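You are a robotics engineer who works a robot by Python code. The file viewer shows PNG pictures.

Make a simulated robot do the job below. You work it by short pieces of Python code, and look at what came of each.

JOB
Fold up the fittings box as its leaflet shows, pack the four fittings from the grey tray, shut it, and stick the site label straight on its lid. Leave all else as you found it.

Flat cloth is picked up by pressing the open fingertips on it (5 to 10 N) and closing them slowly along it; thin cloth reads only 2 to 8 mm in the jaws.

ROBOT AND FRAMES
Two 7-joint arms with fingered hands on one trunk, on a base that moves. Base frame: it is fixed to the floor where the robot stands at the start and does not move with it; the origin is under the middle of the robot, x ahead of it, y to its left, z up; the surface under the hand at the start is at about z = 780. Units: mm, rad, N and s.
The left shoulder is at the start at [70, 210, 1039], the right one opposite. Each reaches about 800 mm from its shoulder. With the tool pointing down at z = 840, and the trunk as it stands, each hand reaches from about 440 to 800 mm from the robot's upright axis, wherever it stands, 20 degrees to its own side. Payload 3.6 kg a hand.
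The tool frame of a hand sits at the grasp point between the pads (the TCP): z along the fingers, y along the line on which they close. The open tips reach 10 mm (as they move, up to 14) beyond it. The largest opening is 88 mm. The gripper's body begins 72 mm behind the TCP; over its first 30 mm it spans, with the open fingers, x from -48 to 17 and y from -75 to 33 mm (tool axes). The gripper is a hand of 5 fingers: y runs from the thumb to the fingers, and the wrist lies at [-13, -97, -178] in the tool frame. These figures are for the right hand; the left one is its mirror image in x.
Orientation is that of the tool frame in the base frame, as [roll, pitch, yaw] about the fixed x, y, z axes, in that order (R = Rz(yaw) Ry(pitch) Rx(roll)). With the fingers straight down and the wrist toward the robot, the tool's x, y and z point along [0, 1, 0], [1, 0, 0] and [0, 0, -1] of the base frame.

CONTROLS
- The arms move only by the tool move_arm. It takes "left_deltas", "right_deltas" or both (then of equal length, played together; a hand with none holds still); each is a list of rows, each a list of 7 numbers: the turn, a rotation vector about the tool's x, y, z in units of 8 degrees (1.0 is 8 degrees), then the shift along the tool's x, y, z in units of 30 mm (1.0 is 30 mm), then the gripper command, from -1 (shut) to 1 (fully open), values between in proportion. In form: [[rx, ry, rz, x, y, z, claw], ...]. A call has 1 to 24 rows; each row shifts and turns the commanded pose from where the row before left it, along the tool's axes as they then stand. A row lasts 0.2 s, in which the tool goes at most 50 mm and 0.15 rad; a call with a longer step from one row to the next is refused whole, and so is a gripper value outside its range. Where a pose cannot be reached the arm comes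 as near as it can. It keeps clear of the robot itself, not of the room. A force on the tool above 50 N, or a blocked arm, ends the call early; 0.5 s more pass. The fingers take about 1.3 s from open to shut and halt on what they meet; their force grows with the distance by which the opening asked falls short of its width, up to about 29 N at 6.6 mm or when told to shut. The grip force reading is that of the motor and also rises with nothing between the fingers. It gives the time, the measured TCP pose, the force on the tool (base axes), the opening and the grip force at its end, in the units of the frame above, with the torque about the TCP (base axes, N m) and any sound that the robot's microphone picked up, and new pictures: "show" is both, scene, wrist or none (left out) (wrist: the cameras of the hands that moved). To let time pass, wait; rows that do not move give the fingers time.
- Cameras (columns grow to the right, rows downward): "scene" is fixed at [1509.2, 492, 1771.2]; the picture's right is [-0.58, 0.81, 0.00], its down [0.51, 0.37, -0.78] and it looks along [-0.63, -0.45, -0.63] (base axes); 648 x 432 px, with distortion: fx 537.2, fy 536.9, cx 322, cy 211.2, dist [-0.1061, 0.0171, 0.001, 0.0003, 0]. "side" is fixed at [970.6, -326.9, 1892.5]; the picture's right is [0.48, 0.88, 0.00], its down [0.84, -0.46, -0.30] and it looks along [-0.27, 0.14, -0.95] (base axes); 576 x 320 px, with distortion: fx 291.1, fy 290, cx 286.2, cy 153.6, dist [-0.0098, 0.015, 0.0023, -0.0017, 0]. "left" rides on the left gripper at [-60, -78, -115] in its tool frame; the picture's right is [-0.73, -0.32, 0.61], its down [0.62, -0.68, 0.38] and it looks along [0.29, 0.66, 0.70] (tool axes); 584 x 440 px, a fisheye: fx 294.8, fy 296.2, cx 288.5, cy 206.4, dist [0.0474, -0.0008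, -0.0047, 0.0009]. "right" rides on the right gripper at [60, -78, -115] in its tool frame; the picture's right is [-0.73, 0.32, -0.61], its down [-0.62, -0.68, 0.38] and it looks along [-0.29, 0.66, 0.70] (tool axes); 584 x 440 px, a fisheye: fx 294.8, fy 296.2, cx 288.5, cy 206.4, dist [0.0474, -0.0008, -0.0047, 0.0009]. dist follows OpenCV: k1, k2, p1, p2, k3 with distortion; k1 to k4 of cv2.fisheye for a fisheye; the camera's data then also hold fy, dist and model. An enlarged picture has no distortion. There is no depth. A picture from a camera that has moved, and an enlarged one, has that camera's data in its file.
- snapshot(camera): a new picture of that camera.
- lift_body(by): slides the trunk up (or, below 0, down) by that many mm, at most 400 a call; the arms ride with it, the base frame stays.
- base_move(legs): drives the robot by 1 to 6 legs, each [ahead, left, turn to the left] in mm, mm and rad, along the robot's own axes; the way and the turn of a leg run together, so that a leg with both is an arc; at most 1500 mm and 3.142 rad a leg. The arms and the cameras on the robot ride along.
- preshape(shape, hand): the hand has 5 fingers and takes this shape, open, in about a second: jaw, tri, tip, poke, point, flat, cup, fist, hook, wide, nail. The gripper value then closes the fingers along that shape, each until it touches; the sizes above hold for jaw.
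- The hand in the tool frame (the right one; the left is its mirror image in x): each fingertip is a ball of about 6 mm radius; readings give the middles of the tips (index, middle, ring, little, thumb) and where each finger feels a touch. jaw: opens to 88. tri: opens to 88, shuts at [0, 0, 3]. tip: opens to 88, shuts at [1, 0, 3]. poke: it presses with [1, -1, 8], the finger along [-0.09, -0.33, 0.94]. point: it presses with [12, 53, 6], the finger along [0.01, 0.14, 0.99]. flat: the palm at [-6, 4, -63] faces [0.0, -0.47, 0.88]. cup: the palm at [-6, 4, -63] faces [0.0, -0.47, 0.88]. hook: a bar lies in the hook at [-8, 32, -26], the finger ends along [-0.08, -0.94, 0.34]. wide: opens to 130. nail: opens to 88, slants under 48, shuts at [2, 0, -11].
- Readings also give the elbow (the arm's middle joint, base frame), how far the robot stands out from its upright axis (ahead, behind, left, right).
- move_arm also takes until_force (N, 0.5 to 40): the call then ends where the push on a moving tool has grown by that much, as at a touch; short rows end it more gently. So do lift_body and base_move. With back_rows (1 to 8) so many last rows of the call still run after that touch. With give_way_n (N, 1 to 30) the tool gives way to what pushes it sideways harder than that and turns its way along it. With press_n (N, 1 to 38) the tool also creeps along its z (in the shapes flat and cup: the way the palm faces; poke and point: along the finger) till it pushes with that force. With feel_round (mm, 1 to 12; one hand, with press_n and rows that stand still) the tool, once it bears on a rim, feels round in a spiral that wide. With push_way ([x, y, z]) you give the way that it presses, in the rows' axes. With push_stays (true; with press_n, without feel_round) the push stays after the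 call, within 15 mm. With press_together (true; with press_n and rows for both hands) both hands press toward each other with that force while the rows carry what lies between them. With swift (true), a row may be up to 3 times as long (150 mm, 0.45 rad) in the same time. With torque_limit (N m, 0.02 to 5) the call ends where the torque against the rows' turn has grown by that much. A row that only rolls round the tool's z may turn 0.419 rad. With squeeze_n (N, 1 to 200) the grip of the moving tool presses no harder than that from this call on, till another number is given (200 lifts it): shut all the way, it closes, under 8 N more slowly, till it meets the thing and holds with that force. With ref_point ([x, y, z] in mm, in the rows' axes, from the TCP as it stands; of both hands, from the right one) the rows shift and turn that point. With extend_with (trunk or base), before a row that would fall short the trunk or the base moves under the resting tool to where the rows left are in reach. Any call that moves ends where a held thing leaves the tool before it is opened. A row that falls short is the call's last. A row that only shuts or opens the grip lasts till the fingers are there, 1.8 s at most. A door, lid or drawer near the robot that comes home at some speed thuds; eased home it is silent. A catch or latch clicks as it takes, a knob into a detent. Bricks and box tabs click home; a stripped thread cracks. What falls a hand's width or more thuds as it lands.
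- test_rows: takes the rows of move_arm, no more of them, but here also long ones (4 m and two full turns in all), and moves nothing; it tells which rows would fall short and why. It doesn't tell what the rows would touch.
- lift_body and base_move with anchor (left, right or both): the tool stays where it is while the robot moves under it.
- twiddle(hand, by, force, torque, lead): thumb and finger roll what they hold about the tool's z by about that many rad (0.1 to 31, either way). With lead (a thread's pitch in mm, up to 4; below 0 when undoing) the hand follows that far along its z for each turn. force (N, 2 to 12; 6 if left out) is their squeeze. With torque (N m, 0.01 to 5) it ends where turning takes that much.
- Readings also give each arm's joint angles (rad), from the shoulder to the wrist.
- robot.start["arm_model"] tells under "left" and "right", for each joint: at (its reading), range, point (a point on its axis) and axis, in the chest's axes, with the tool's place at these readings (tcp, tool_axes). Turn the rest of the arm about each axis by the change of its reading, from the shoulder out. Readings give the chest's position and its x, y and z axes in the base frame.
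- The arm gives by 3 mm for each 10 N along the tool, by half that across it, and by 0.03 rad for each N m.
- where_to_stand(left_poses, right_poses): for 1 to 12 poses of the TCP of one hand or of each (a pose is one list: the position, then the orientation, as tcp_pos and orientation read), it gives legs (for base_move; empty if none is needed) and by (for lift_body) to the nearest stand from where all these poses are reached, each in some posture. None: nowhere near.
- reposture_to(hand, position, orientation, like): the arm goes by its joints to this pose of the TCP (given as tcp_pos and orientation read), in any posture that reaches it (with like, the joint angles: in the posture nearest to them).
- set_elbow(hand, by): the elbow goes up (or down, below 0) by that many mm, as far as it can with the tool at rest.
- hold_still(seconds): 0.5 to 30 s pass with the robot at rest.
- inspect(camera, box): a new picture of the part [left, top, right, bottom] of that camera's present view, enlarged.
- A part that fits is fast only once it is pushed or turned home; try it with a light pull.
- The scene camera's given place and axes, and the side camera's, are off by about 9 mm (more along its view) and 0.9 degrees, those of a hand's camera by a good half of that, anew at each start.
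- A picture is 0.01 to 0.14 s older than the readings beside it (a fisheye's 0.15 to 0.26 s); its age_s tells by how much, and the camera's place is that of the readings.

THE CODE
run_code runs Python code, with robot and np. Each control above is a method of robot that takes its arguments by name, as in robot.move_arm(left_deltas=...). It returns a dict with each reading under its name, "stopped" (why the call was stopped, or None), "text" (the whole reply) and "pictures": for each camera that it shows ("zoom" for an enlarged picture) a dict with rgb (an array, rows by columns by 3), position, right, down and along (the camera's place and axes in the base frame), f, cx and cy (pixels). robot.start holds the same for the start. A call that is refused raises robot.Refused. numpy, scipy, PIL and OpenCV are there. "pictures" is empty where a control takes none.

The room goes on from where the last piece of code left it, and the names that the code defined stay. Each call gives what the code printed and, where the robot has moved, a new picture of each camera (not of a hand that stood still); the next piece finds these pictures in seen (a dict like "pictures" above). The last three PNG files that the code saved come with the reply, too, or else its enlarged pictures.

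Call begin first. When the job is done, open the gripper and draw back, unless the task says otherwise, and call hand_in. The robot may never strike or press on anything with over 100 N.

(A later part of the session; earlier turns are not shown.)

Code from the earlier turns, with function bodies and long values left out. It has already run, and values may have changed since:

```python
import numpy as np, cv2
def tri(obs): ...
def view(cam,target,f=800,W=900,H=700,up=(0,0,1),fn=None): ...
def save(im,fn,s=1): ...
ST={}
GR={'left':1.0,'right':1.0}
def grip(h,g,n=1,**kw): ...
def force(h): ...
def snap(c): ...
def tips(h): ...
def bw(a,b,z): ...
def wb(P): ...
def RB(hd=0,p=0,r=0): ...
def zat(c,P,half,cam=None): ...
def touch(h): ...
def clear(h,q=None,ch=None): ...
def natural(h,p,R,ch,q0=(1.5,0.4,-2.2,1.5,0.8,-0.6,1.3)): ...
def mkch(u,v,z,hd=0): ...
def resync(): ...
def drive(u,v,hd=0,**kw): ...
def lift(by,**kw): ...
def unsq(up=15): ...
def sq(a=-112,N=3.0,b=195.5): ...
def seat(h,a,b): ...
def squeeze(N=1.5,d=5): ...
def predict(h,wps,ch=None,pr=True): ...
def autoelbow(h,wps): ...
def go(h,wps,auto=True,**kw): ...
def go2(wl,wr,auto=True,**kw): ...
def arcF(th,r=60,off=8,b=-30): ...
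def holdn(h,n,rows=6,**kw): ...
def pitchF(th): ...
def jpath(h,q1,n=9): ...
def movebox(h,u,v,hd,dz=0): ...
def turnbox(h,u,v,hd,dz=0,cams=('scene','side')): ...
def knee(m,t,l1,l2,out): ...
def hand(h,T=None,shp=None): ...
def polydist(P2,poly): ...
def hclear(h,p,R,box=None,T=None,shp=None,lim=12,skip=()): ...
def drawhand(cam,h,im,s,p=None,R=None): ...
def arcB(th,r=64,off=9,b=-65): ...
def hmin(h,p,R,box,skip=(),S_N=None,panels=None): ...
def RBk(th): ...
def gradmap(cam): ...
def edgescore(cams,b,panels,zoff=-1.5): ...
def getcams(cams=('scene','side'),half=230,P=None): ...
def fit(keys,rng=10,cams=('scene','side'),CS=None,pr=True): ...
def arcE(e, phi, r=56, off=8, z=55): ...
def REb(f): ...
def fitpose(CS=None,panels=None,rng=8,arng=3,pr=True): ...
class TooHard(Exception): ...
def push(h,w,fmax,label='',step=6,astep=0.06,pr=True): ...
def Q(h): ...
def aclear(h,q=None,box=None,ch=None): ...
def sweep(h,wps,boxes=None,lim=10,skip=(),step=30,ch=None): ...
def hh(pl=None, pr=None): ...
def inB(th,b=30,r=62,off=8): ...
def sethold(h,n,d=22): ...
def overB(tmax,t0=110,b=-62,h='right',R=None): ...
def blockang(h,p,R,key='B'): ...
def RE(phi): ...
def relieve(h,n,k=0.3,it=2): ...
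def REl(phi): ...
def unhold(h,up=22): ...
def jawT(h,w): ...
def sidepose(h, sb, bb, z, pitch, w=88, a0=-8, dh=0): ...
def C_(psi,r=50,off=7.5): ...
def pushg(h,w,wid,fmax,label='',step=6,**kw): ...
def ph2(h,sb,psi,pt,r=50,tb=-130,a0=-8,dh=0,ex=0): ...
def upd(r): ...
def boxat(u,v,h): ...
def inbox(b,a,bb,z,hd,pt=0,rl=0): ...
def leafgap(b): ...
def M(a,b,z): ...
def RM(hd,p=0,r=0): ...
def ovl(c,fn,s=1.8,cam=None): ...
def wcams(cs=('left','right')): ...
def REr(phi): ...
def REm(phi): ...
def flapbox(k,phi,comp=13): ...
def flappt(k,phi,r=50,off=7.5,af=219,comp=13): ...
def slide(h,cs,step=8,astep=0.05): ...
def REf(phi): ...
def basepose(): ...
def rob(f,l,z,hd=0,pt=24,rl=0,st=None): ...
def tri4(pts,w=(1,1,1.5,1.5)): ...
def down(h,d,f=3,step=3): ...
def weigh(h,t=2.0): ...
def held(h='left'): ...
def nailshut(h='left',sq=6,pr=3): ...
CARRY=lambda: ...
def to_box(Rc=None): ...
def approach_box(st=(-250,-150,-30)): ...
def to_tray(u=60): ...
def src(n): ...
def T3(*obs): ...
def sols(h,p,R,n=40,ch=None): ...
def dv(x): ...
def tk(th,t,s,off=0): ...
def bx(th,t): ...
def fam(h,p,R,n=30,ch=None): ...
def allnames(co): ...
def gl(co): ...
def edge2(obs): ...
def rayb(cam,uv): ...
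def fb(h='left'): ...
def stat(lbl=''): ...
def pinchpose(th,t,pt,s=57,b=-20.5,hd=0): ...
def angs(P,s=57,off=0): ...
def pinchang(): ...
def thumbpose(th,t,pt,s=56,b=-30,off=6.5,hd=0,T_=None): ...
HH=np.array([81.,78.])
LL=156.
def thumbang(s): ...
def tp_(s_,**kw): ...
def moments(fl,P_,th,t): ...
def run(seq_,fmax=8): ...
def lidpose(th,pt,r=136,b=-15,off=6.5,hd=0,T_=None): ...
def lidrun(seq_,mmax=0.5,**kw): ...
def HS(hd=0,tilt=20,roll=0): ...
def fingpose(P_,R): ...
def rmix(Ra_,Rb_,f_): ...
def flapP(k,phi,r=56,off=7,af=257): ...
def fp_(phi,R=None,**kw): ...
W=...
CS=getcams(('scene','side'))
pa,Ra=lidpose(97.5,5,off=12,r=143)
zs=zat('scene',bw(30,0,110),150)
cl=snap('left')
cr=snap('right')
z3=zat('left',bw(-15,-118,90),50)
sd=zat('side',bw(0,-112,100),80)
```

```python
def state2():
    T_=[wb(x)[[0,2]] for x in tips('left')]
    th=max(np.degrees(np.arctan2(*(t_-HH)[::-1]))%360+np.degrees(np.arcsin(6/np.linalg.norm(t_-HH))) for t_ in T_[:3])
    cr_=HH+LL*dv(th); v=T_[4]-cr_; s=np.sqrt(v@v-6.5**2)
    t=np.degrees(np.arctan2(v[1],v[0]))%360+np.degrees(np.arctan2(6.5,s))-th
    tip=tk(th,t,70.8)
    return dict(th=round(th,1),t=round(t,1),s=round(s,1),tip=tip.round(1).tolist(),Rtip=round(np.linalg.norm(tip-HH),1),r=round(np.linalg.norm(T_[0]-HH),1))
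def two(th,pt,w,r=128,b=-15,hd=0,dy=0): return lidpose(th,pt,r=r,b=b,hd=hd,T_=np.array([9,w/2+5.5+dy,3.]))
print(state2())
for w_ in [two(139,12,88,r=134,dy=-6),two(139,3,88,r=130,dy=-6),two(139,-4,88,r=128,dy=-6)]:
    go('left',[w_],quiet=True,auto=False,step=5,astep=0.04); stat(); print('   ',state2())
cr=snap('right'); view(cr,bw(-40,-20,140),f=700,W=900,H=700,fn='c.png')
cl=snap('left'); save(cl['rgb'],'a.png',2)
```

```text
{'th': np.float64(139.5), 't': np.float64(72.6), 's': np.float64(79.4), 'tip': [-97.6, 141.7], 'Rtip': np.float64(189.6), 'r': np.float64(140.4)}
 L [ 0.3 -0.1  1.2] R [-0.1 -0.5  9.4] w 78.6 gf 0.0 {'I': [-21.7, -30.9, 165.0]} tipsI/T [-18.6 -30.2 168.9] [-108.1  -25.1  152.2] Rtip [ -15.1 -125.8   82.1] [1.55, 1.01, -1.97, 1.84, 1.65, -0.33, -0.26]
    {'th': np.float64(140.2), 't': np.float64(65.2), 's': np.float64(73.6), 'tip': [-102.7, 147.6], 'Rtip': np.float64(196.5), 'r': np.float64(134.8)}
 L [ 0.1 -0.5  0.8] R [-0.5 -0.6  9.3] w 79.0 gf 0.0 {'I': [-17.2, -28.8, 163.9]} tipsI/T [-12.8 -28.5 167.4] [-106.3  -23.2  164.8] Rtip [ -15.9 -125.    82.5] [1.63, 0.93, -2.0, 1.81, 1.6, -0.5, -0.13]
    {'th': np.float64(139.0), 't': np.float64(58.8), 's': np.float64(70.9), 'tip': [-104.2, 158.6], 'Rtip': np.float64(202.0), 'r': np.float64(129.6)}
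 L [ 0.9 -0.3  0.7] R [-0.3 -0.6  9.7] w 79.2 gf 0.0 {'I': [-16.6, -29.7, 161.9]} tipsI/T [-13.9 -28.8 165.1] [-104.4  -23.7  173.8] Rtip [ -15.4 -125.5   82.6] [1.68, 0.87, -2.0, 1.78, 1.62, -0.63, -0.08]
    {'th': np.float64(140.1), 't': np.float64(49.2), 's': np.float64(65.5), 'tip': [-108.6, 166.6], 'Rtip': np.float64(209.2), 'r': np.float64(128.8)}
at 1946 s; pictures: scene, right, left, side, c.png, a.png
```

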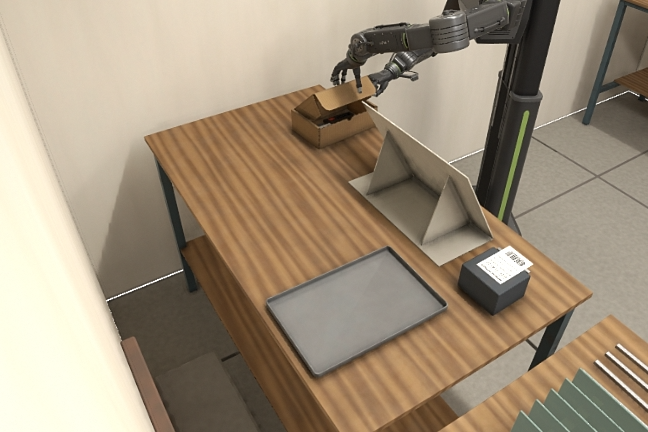

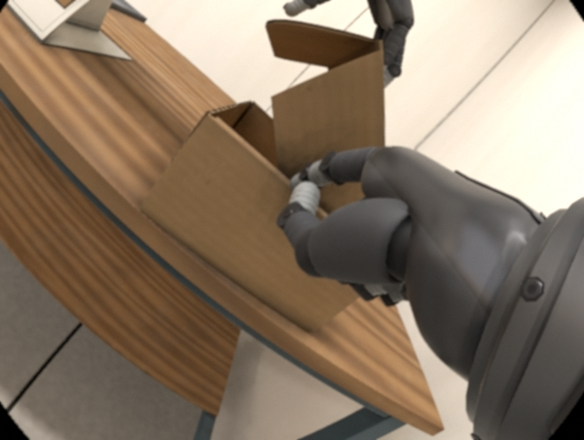

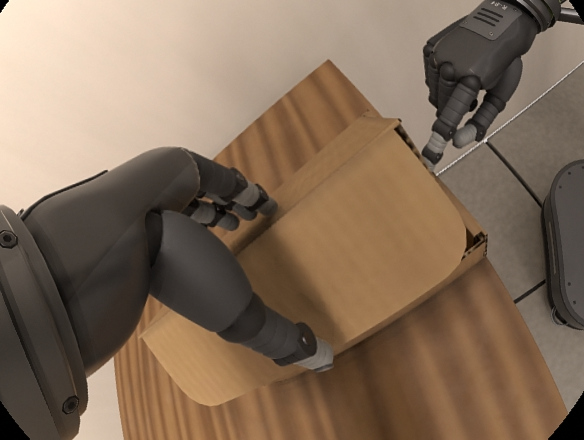

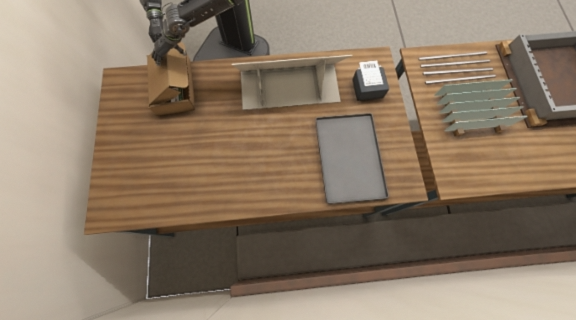

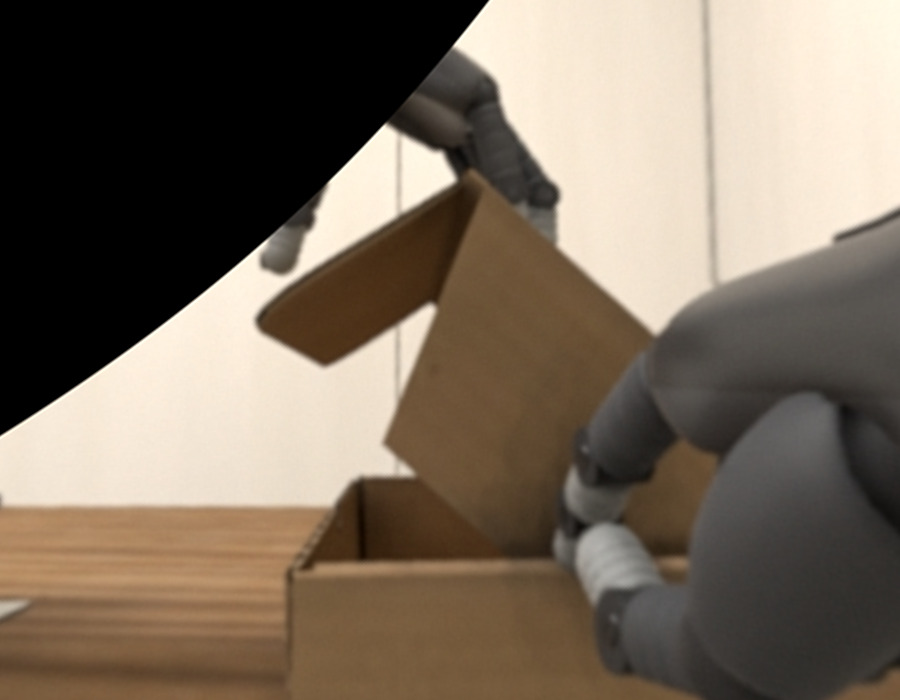

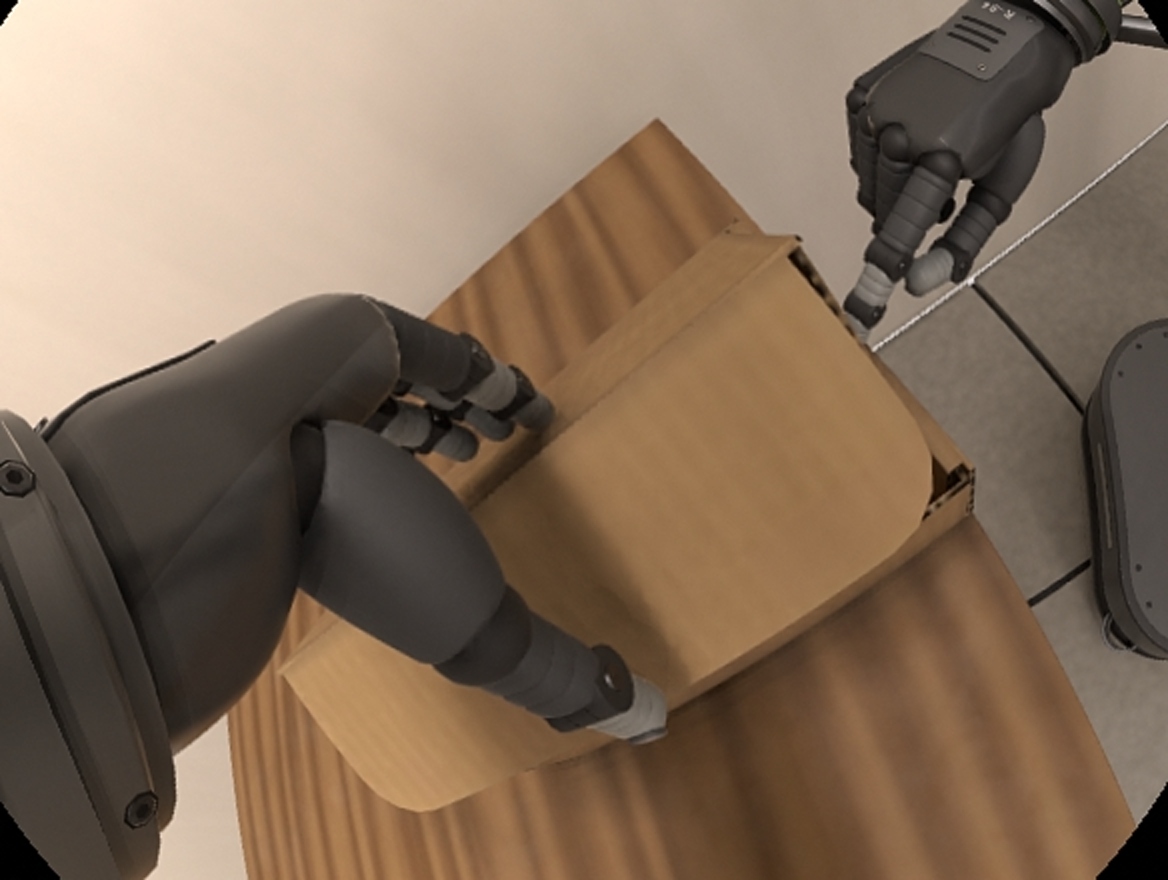

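```python
go('left',[two(139,-4,72,r=128,dy=-2)],g=72/44-1,quiet=True,auto=False,step=3,hold=2); stat(); print('   ',state2(),ST['left_fingertips'])
go('left',[two(139,-4,56,r=128,dy=-1)],g=56/44-1,quiet=True,auto=False,step=3,hold=2); stat(); print('   ',state2(),ST['left_fingertips'],GR)
```

```text
L [1.7 0.2 0.6] R [-0.5 -1.5 10. ] w 71.9 gf 0.0 {'I': [-12.1, -29.5, 163.3], 'M': [-11.7, -15.8, 163.2]} tipsI/T [ -8.9 -29.3 167.4] [-92.1 -25.3 173. ] Rtip [ -15.7 -126.3   82.2] [1.67, 0.85, -2.0, 1.77, 1.62, -0.63, -0.08]
    {'th': np.float64(137.9), 't': np.float64(58.1), 's': np.float64(57.8), 'tip': [-102.8, 163.1], 'Rtip': np.float64(202.5), 'r': np.float64(126.8)} [[-4.8, 41.2, 2.7], [9.0, 42.0, 2.9], [22.9, 42.2, 0.8], [36.2, 43.0, -13.3], [-0.9, -42.1, 2.6]]
 L [ 1.1 -0.3  0.2] R [-0.1 -0.   9.6] w 58.5 gf 0.0 {'I': [-12.3, -30.1, 162.2], 'M': [-11.6, -14.0, 161.7]} tipsI/T [ -9.2 -29.6 165.4] [-78.  -24.2 170.7] Rtip [ -16.1 -125.4   82.3] [1.67, 0.83, -2.0, 1.75, 1.62, -0.63, -0.07]
    {'th': np.float64(138.6), 't': np.float64(63.9), 's': np.float64(42.7), 'tip': [-101.5, 153.9], 'Rtip': np.float64(197.6), 'r': np.float64(125.6)} [[-4.8, 33.8, 4.1], [8.5, 34.7, 2.9], [23.2, 34.1, 0.6], [37.0, 35.8, -10.3], [0.6, -35.2, 3.3]] {'left': 0.2727272727272727, 'right': 1.0}
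at 1951 s; pictures: scene, left, side
```

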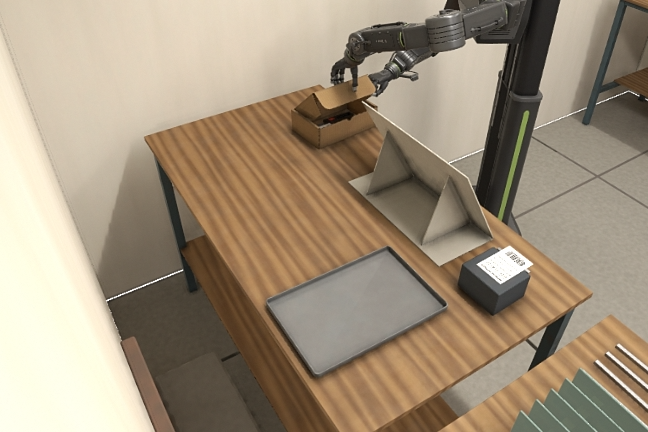

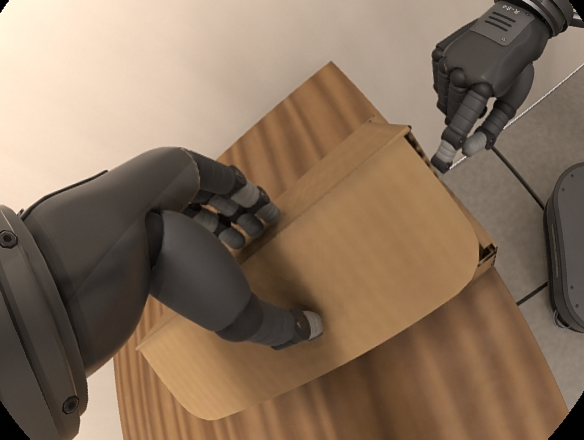

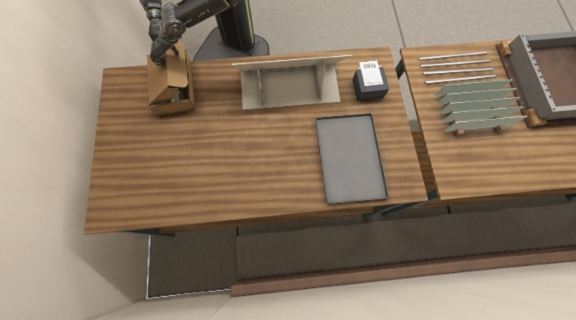

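```python
FT=np.array(ST['left_fingertips']); TT_=np.array([0,FT[4][1],FT[4][2]]); DD=(FT[0][1]+FT[1][1])/2-FT[4][1]; print(DD,TT_)
def pose2(th,t,s,b=-24,hd=0):
    X=tk(th,t,s,6.3); rs=np.arange(90,156,0.1); Fs=HH+rs[:,None]*dv(th)+6*dv(th-90)
    i=np.argmin(np.abs(np.linalg.norm(Fs-X,axis=1)-DD)); v=Fs[i]-X; pt=np.degrees(np.arctan2(v[1],v[0]))
    R=RB(hd,pt,0); return (bw(X[0],b,X[1])-R@TT_,R),round(rs[i],1),round(pt,1)
def run2(seq_,fmax=7):
    for s_ in seq_:
        w_,r_,pt_=pose2(*s_)
        go('left',[w_],quiet=True,auto=False,step=4,astep=0.04)
        fl,fr=stat(str(s_)+' r %.0f pt %.0f'%(r_,pt_)); print('   ',state2(),touch('right'),clear('left'))
        if np.linalg.norm(fl)>fmax: print('too hard'); return False
    return True
run2([(139,74,45),(139,84,48),(139,93,51),(140,99,53),(144,101,54),(148,102,54)])
cr=snap('right'); view(cr,bw(-60,-20,110),f=900,W=900,H=700,fn='c.png')
cl=snap('left'); save(cl['rgb'],'a.png',2)
zs=zat('scene',bw(-60,60,100),100); save(zs['rgb'],'b.png',1.5)
```

```text
69.45 [  0.  -35.2   3.3]
(139, 74, 45) r 124 pt 2 L [-0.2  0.3  1.2] R [-0.1 -0.5  9.4] w 54.5 gf 0.0 {'I': [-12.5, -30.1, 159.3], 'T': [-72.7, -25.0, 156.4]} tipsI/T [ -8.  -29.5 162.5] [-76.4 -25.7 162. ] Rtip [ -16.  -125.9   82. ] [1.62, 0.88, -1.98, 1.78, 1.58, -0.52, -0.09]
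    {'th': np.float64(139.3), 't': np.float64(73.8), 's': np.float64(42.5), 'tip': [-96.6, 141.2], 'Rtip': np.float64(188.5), 'r': np.float64(122.7)} {'I': [-16.3, -125.1, 78.8]} {'leaf': 137, 'wall': 421, 'table': 250}
(139, 84, 48) r 122 pt 9 L [-0.6  0.1  1.3] R [ 0.6 -1.7 10. ] w 57.3 gf 0.1 {'T': [-72.2, -23.5, 148.2]} tipsI/T [ -7.7 -27.7 160.9] [-75.4 -23.5 151.8] Rtip [ -15.2 -124.2   82.2] [1.59, 0.92, -2.01, 1.78, 1.63, -0.37, -0.18]
    {'th': np.float64(139.7), 't': np.float64(84.3), 's': np.float64(45.6), 'tip': [-89.0, 129.6], 'Rtip': np.float64(177.6), 'r': np.float64(121.4)} {'I': [-15.0, -124.6, 78.8]} {'leaf': 125, 'wall': 419, 'table': 237}
(139, 93, 51) r 120 pt 14 L [-1.1 -0.1  1.3] R [-0.1 -0.7  9.9] w 57.2 gf 0.2 {'T': [-70.2, -23.3, 141.1]} tipsI/T [ -7.1 -28.3 160.7] [-74.8 -24.  144.6] Rtip [ -15.5 -124.7   82.5] [1.52, 0.96, -1.96, 1.79, 1.69, -0.27, -0.3]
    {'th': np.float64(139.7), 't': np.float64(90.7), 's': np.float64(49.9), 'tip': [-83.1, 124.4], 'Rtip': np.float64(170.5), 'r': np.float64(120.9)} {'I': [-16.4, -124.1, 79.2]} {'leaf': 113, 'wall': 417, 'table': 224}
(140, 99, 53) r 118 pt 19 L [-1.9 -0.   2.2] R [ 1.  -0.4  9.9] w 57.8 gf 0.0 {'T': [-68.0, -22.9, 136.0]} tipsI/T [ -6.8 -28.  159.1] [-72.6 -22.7 138.2] Rtip [ -17.2 -124.4   81.5] [1.41, 0.99, -1.88, 1.78, 1.8, -0.21, -0.48]
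    {'th': np.float64(140.1), 't': np.float64(96.6), 's': np.float64(51.8), 'tip': [-77.6, 118.8], 'Rtip': np.float64(163.8), 'r': np.float64(119.5)} {'I': [-16.9, -123.9, 79.2]} {'leaf': 103, 'wall': 416, 'table': 210}
(144, 101, 54) r 117 pt 24 L [-1.8 -0.1  1.4] R [ 0.9 -0.4  9.7] w 56.0 gf 0.0 {'T': [-71.2, -23.1, 122.5]} tipsI/T [-12.3 -27.5 151.1] [-75.7 -22.5 124.2] Rtip [ -15.9 -123.5   82.8] [1.15, 1.03, -1.62, 1.76, 2.01, -0.21, -0.81]
    {'th': np.float64(144.8), 't': np.float64(98.6), 's': np.float64(52.1), 'tip': [-78.2, 104.5], 'Rtip': np.float64(161.4), 'r': np.float64(118.6)} {'I': [-15.9, -124.5, 78.4]} {'leaf': 86, 'wall': 420, 'table': 189}
(148, 102, 54) r 116 pt 28 L [-2.7  0.3  2. ] R [ 1.2 -1.8  9.2] w 56.0 gf 0.0 {'T': [-70.8, -23.6, 112.1]} tipsI/T [-14.1 -28.6 144.8] [-75.6 -23.7 114. ] Rtip [ -16.1 -124.6   82.6] [0.94, 1.03, -1.4, 1.74, 2.14, -0.23, -1.04]
    {'th': np.float64(147.9), 't': np.float64(101.7), 's': np.float64(52.6), 'tip': [-75.9, 94.7], 'Rtip': np.float64(157.7), 'r': np.float64(116.2)} {'I': [-17.1, -123.6, 78.8]} {'leaf': 76, 'wall': 424, 'table': 174}
at 1961 s; pictures: scene, left, side, c.png, a.png, b.png
```

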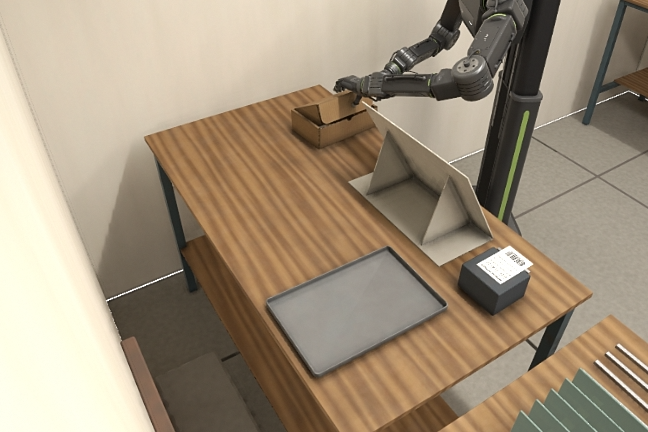

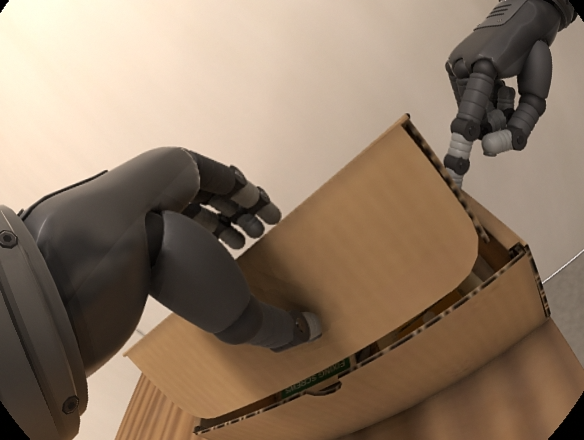

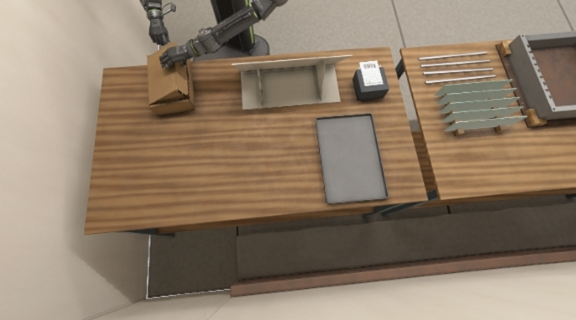

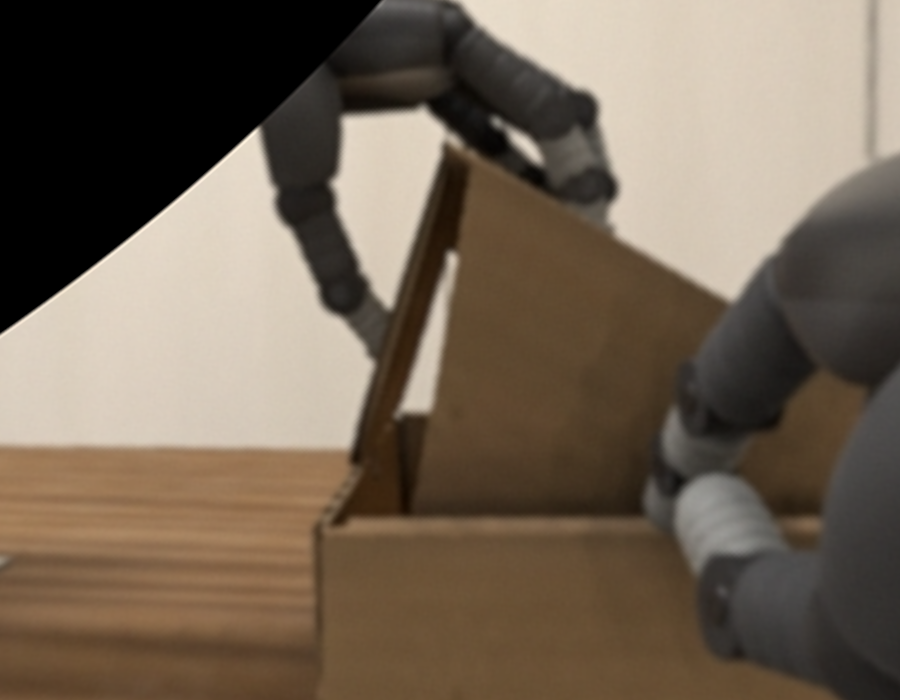

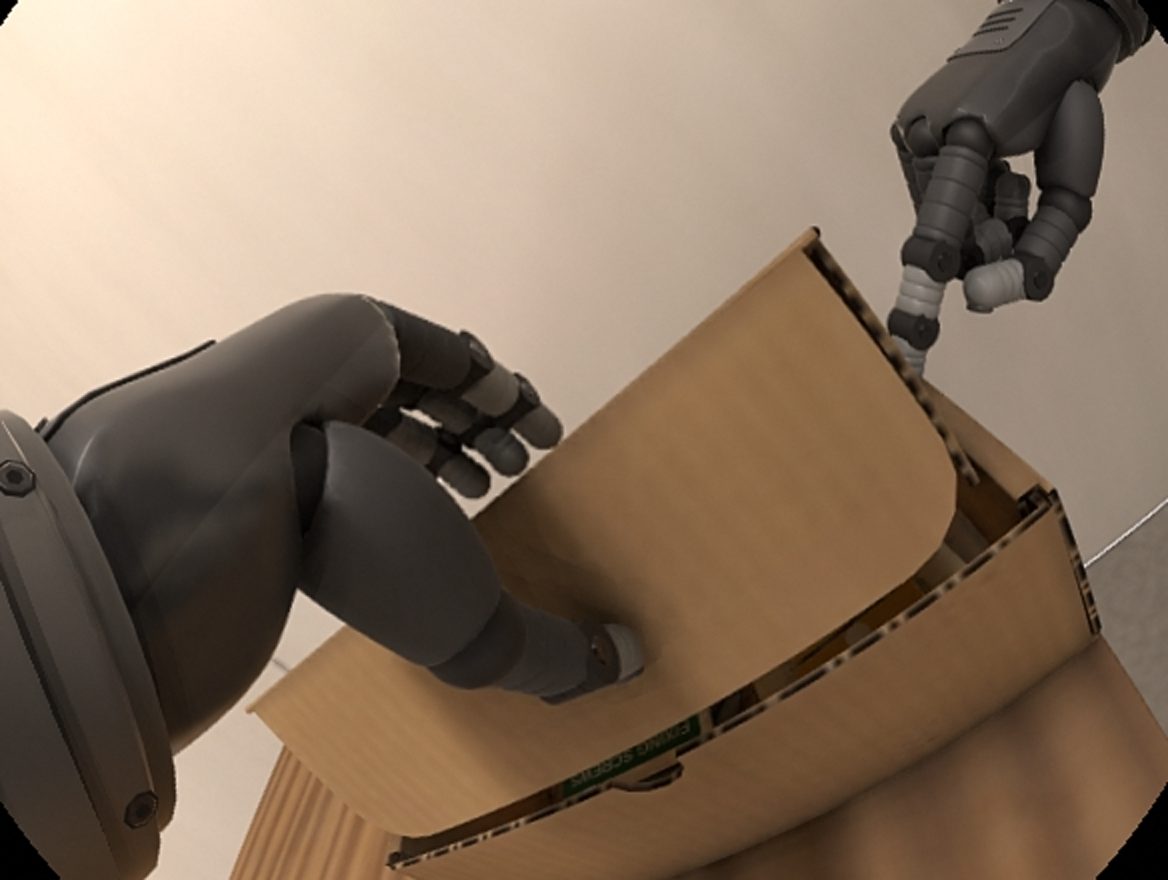

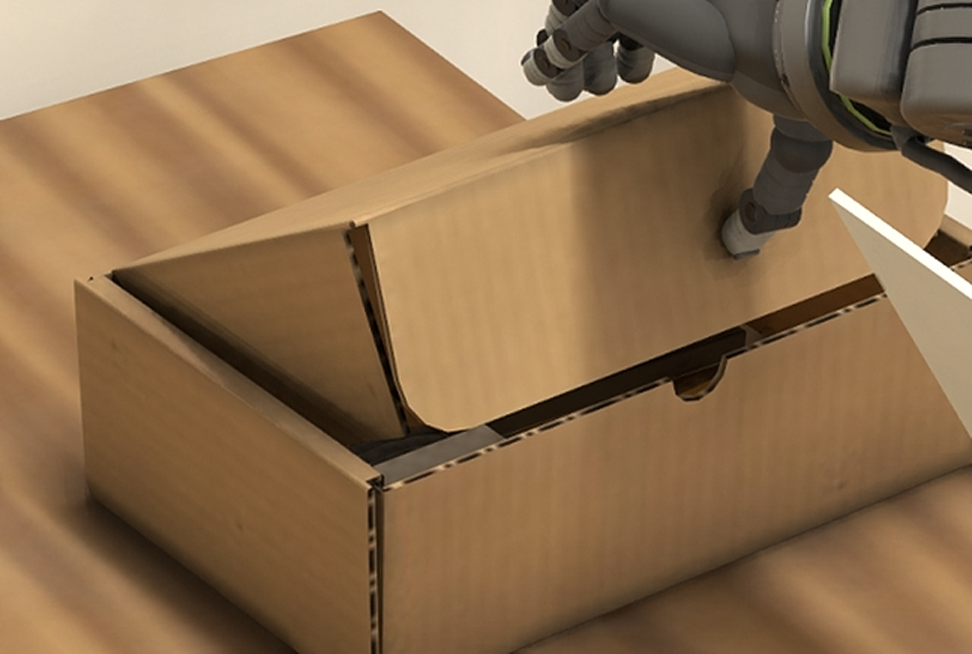

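```python
im=cv2.resize(cr['rgb'][20:180,170:400],None,fx=5,fy=5,interpolation=cv2.INTER_CUBIC); save(im,'a.png',1)
sd=zat('side',bw(-70,60,90),70); save(sd['rgb'],'b.png',1.5)
print(wb(cr['position']),wb(cl['position']))
```

```text
[ -64.58 -294.38  117.08] [-168.35  -86.33  197.37]
at 1961 s; pictures: a.png, b.png
```

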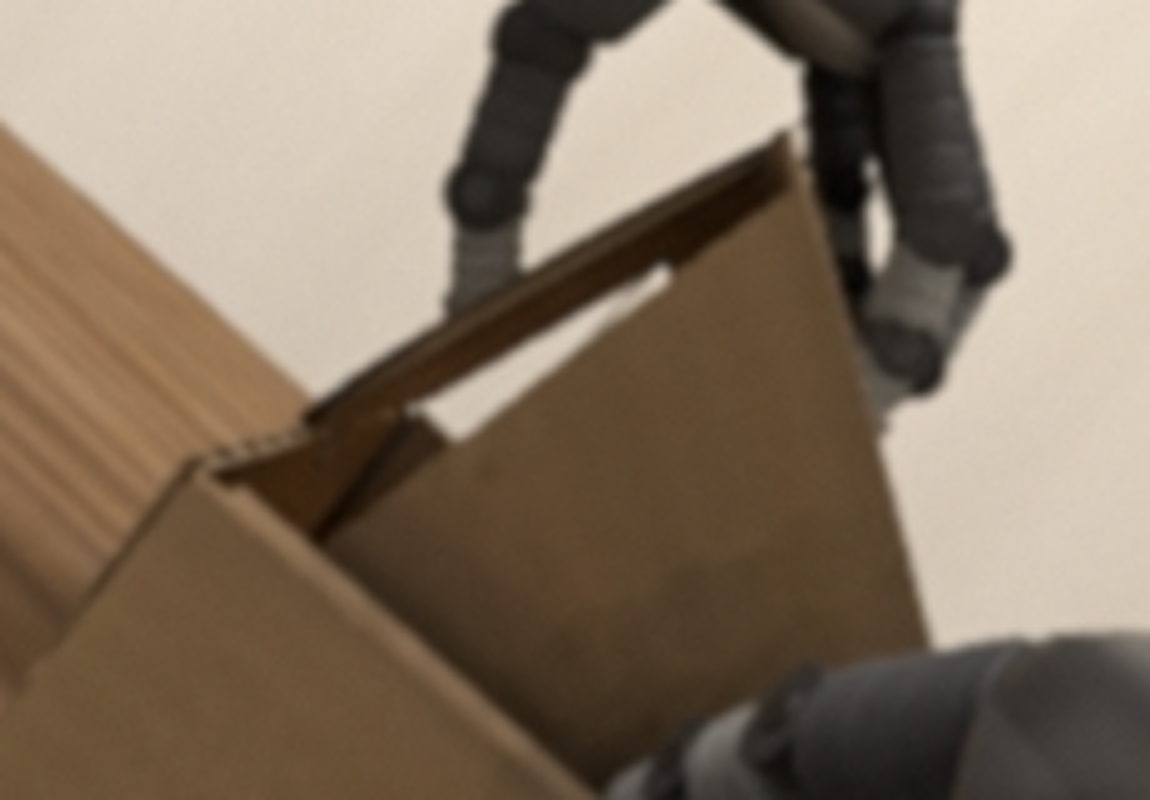

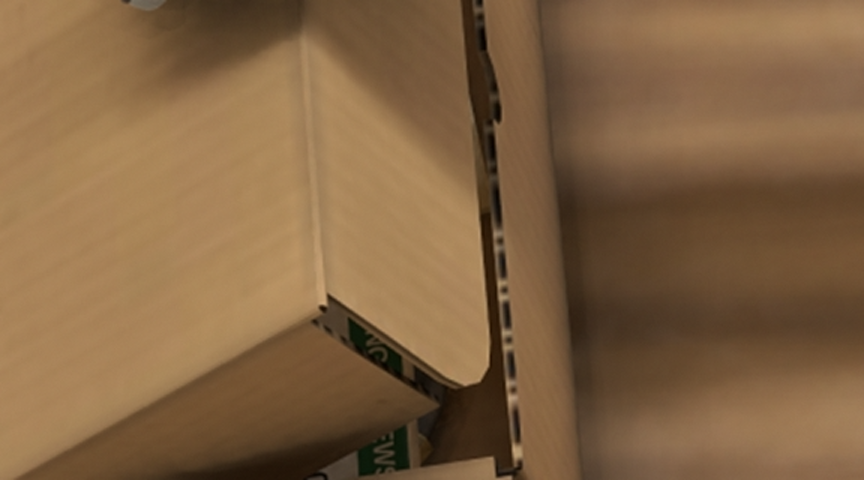

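```python
def rr(x,y): return ((x+0.5)/5-0.5+170,(y+0.5)/5-0.5+20)
print('tip',edge2([(cl,(800/2,653/2)),(cr,rr(305,416))]))
print('wall',edge2([(cl,(800/2,683/2)),(cr,rr(250,446))]))
P,e=tri([(cl,(815/2,231/2)),(cr,rr(785,133))]); print('crease',wb(P),e)
P,e=tri([(cl,(1057/2,497/2)),(cr,rr(196,460))]); print('wall corner',wb(P),e)
im=cv2.resize(cl['rgb'][260:400,330:500],None,fx=6,fy=6,interpolation=cv2.INTER_CUBIC); save(im,'a.png',1)
```

```text
tip [-82.47  88.43]
wall [-84.86  81.77]
crease [ -62.2  -111.65  155.04] [1.0, 1.0]
wall corner [ -86.09 -123.12   79.95] [1.1, 1.1]
at 1961 s; pictures: a.png
```

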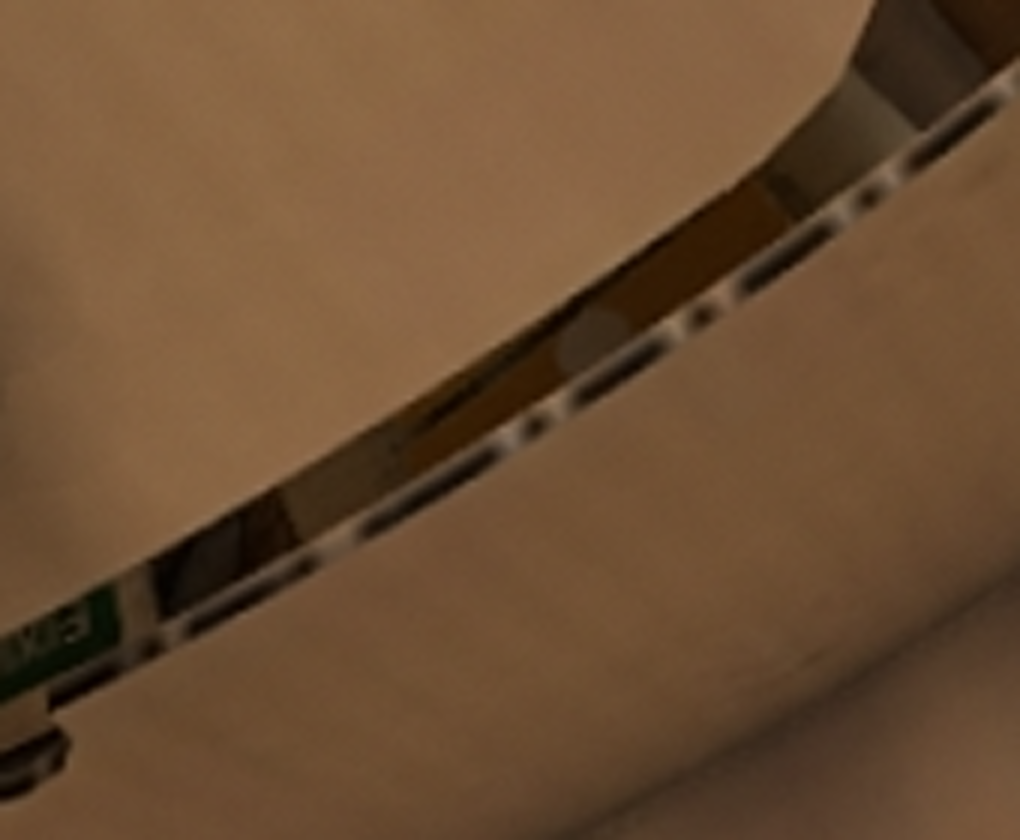

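```python
run2([(151.5,103.5,43),(153.5,103.5,43)])
cr=snap('right'); cl=snap('left')
im=cv2.resize(cr['rgb'][20:180,170:400],None,fx=5,fy=5,interpolation=cv2.INTER_CUBIC); save(im,'a.png',1)
save(cl['rgb'],'b.png',2)
sd=zat('side',bw(-70,60,90),70); save(sd['rgb'],'c.png',1.5)
```

```text
(151.5, 103.5, 43) r 103 pt 17 L [-2.9  1.3  1.5] R [ 1.2 -0.3 10. ] w 56.3 gf 0.0 {'I': [-10.0, -30.0, 128.2], 'T': [-68.2, -25.0, 113.7]} tipsI/T [ -7.4 -29.4 132.5] [-73.2 -24.4 113.3] Rtip [ -16.3 -123.8   82.1] [1.39, 0.95, -1.92, 1.74, 1.79, -0.19, -0.49]
    {'th': np.float64(151.6), 't': np.float64(103.7), 's': np.float64(41.7), 'tip': [-74.2, 83.6], 'Rtip': np.float64(155.3), 'r': np.float64(103.9)} {'I': [-16.3, -124.3, 78.6]} {'leaf': 97, 'wall': 418, 'table': 190}
(153.5, 103.5, 43) r 103 pt 19 L [-2.1  0.3  2.1] R [ 0.8 -1.   9.9] w 55.2 gf 0.0 {'I': [-12.5, -30.4, 124.5], 'M': [-11.9, -15.7, 125.7], 'T': [-69.4, -23.7, 107.4]} tipsI/T [ -9.5 -30.6 129.9] [-74.  -24.1 108.8] Rtip [ -16.3 -124.    82.2] [1.3, 0.97, -1.83, 1.73, 1.87, -0.19, -0.61]
    {'th': np.float64(153.5), 't': np.float64(103.9), 's': np.float64(41.3), 'tip': [-74.1, 78.6], 'Rtip': np.float64(155.1), 'r': np.float64(104.3)} {'I': [-16.9, -124.0, 78.9]} {'leaf': 90, 'wall': 420, 'table': 182}
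at 1964 s; pictures: scene, left, side, a.png, b.png, c.png
```

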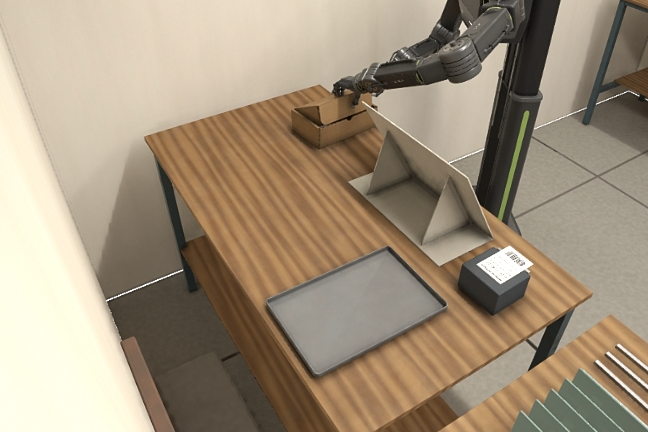

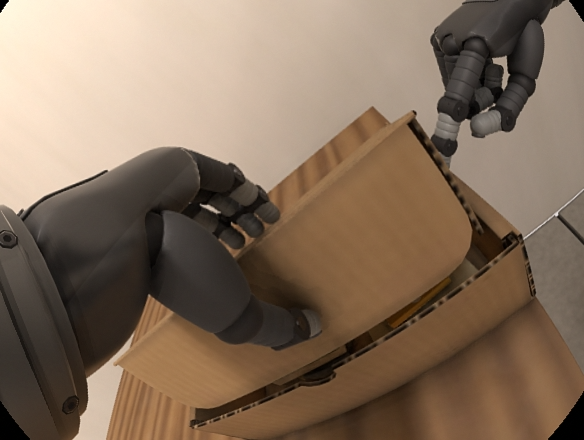

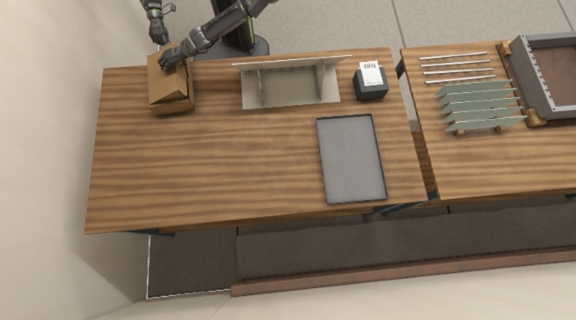

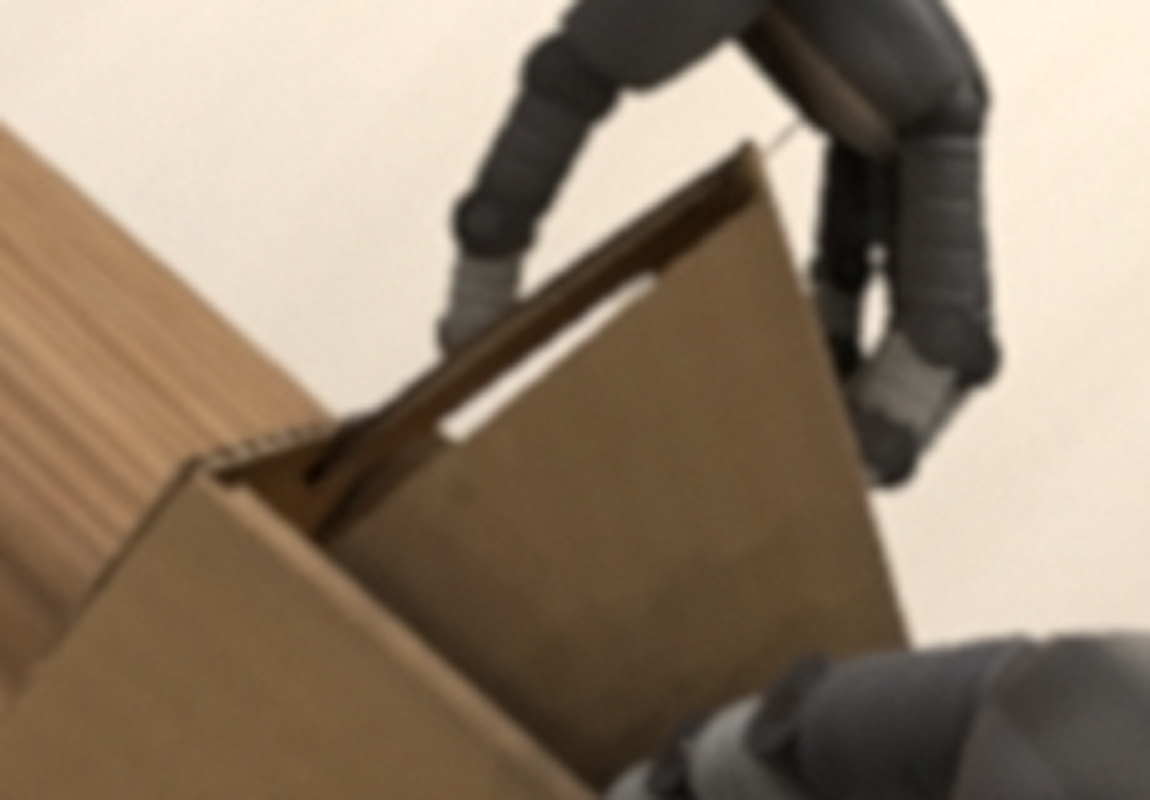

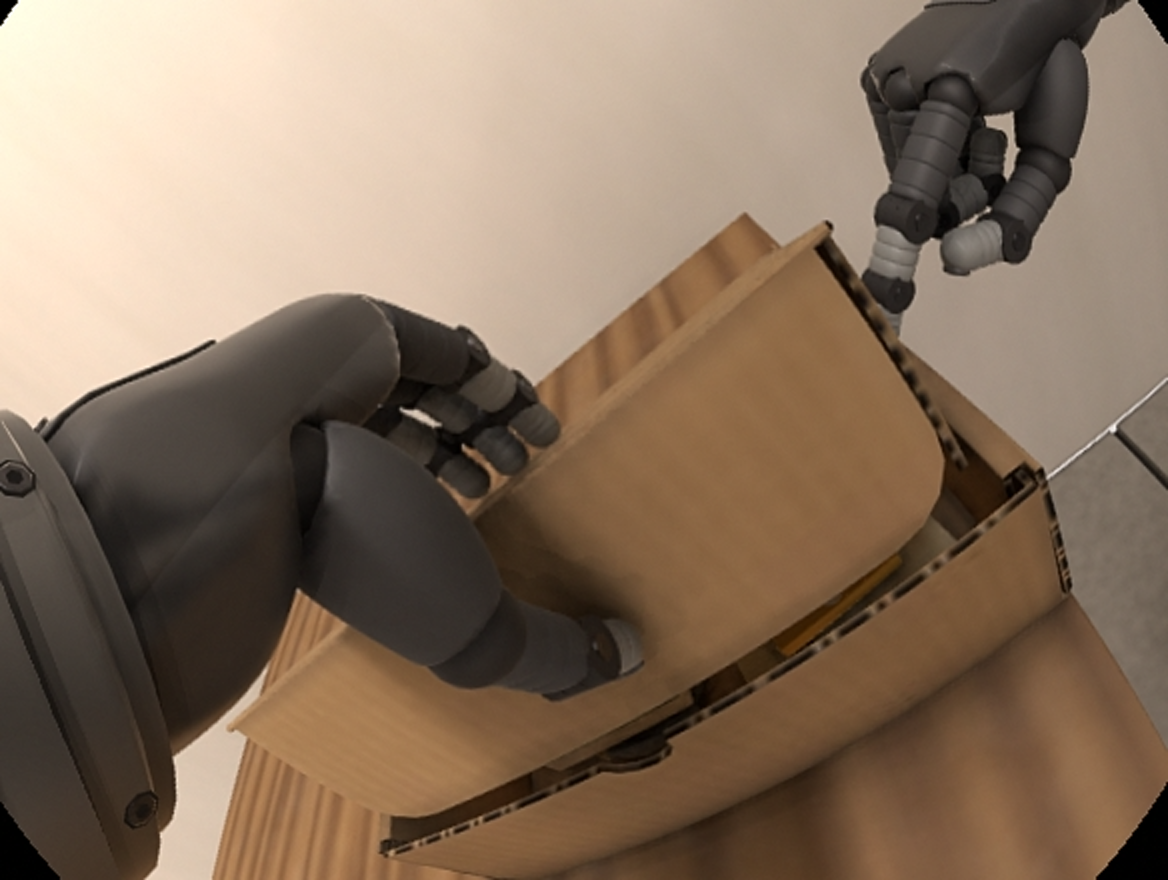

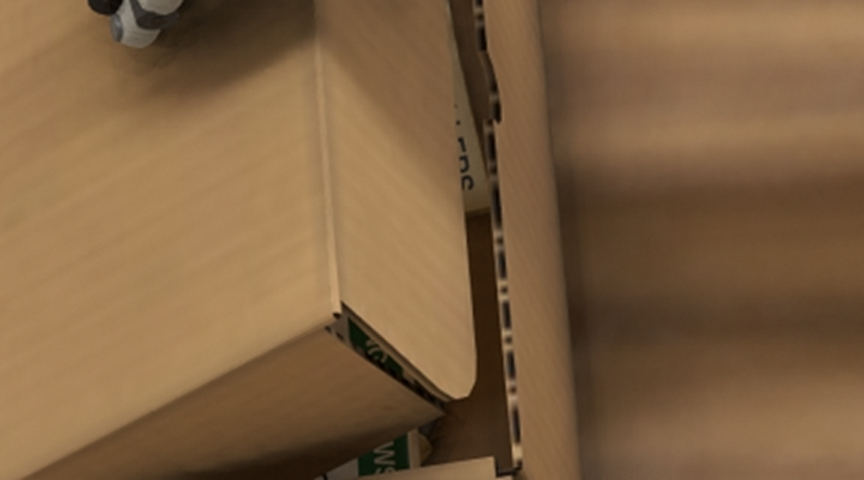

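```python
run2([(156,102,43),(158.7,99.5,43)])
cr=snap('right'); cl=snap('left')
im=cv2.resize(cr['rgb'][20:180,170:400],None,fx=5,fy=5,interpolation=cv2.INTER_CUBIC); save(im,'a.png',1)
save(cl['rgb'],'b.png',2)
```

```text
(156, 102, 43) r 104 pt 21 L [-1.5  0.7  1.2] R [ 0.7 -1.1  9.7] w 56.9 gf 4.8 {'I': [-17.1, -29.9, 120.3], 'M': [-17.4, -16.0, 120.6], 'R': [-19.3, -2.1, 122.9], 'T': [-74.0, -24.9, 101.5]} tipsI/T [-14.8 -30.  127.2] [-78.  -24.6 101.3] Rtip [ -16.  -124.4   82.3] [1.17, 1.0, -1.69, 1.72, 1.96, -0.2, -0.77]
    {'th': np.float64(156.6), 't': np.float64(100.0), 's': np.float64(41.3), 'tip': [-78.6, 71.1], 'Rtip': np.float64(159.7), 'r': np.float64(107.7)} {'I': [-16.2, -123.5, 78.9]} {'leaf': 82, 'wall': 422, 'table': 173}
(158.7, 99.5, 43) r 106 pt 24 L [-0.4  0.1  1.3] R [ 0.6 -0.1 10.1] w 55.2 gf 0.8 {'I': [-20.0, -29.6, 116.2], 'M': [-20.9, -14.5, 116.1], 'T': [-77.5, -24.7, 92.5]} tipsI/T [-19.2 -29.4 122.4] [-82.5 -24.6  94.2] Rtip [ -16.9 -124.    81.6] [0.99, 1.01, -1.51, 1.71, 2.08, -0.21, -0.96]
    {'th': np.float64(159.8), 't': np.float64(94.9), 's': np.float64(40.9), 'tip': [-84.1, 63.6], 'Rtip': np.float64(165.7), 'r': np.float64(109.6)} {'I': [-15.3, -124.3, 78.3]} {'leaf': 74, 'wall': 426, 'table': 160}
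at 1968 s; pictures: scene, right, left, side, a.png, b.png
```

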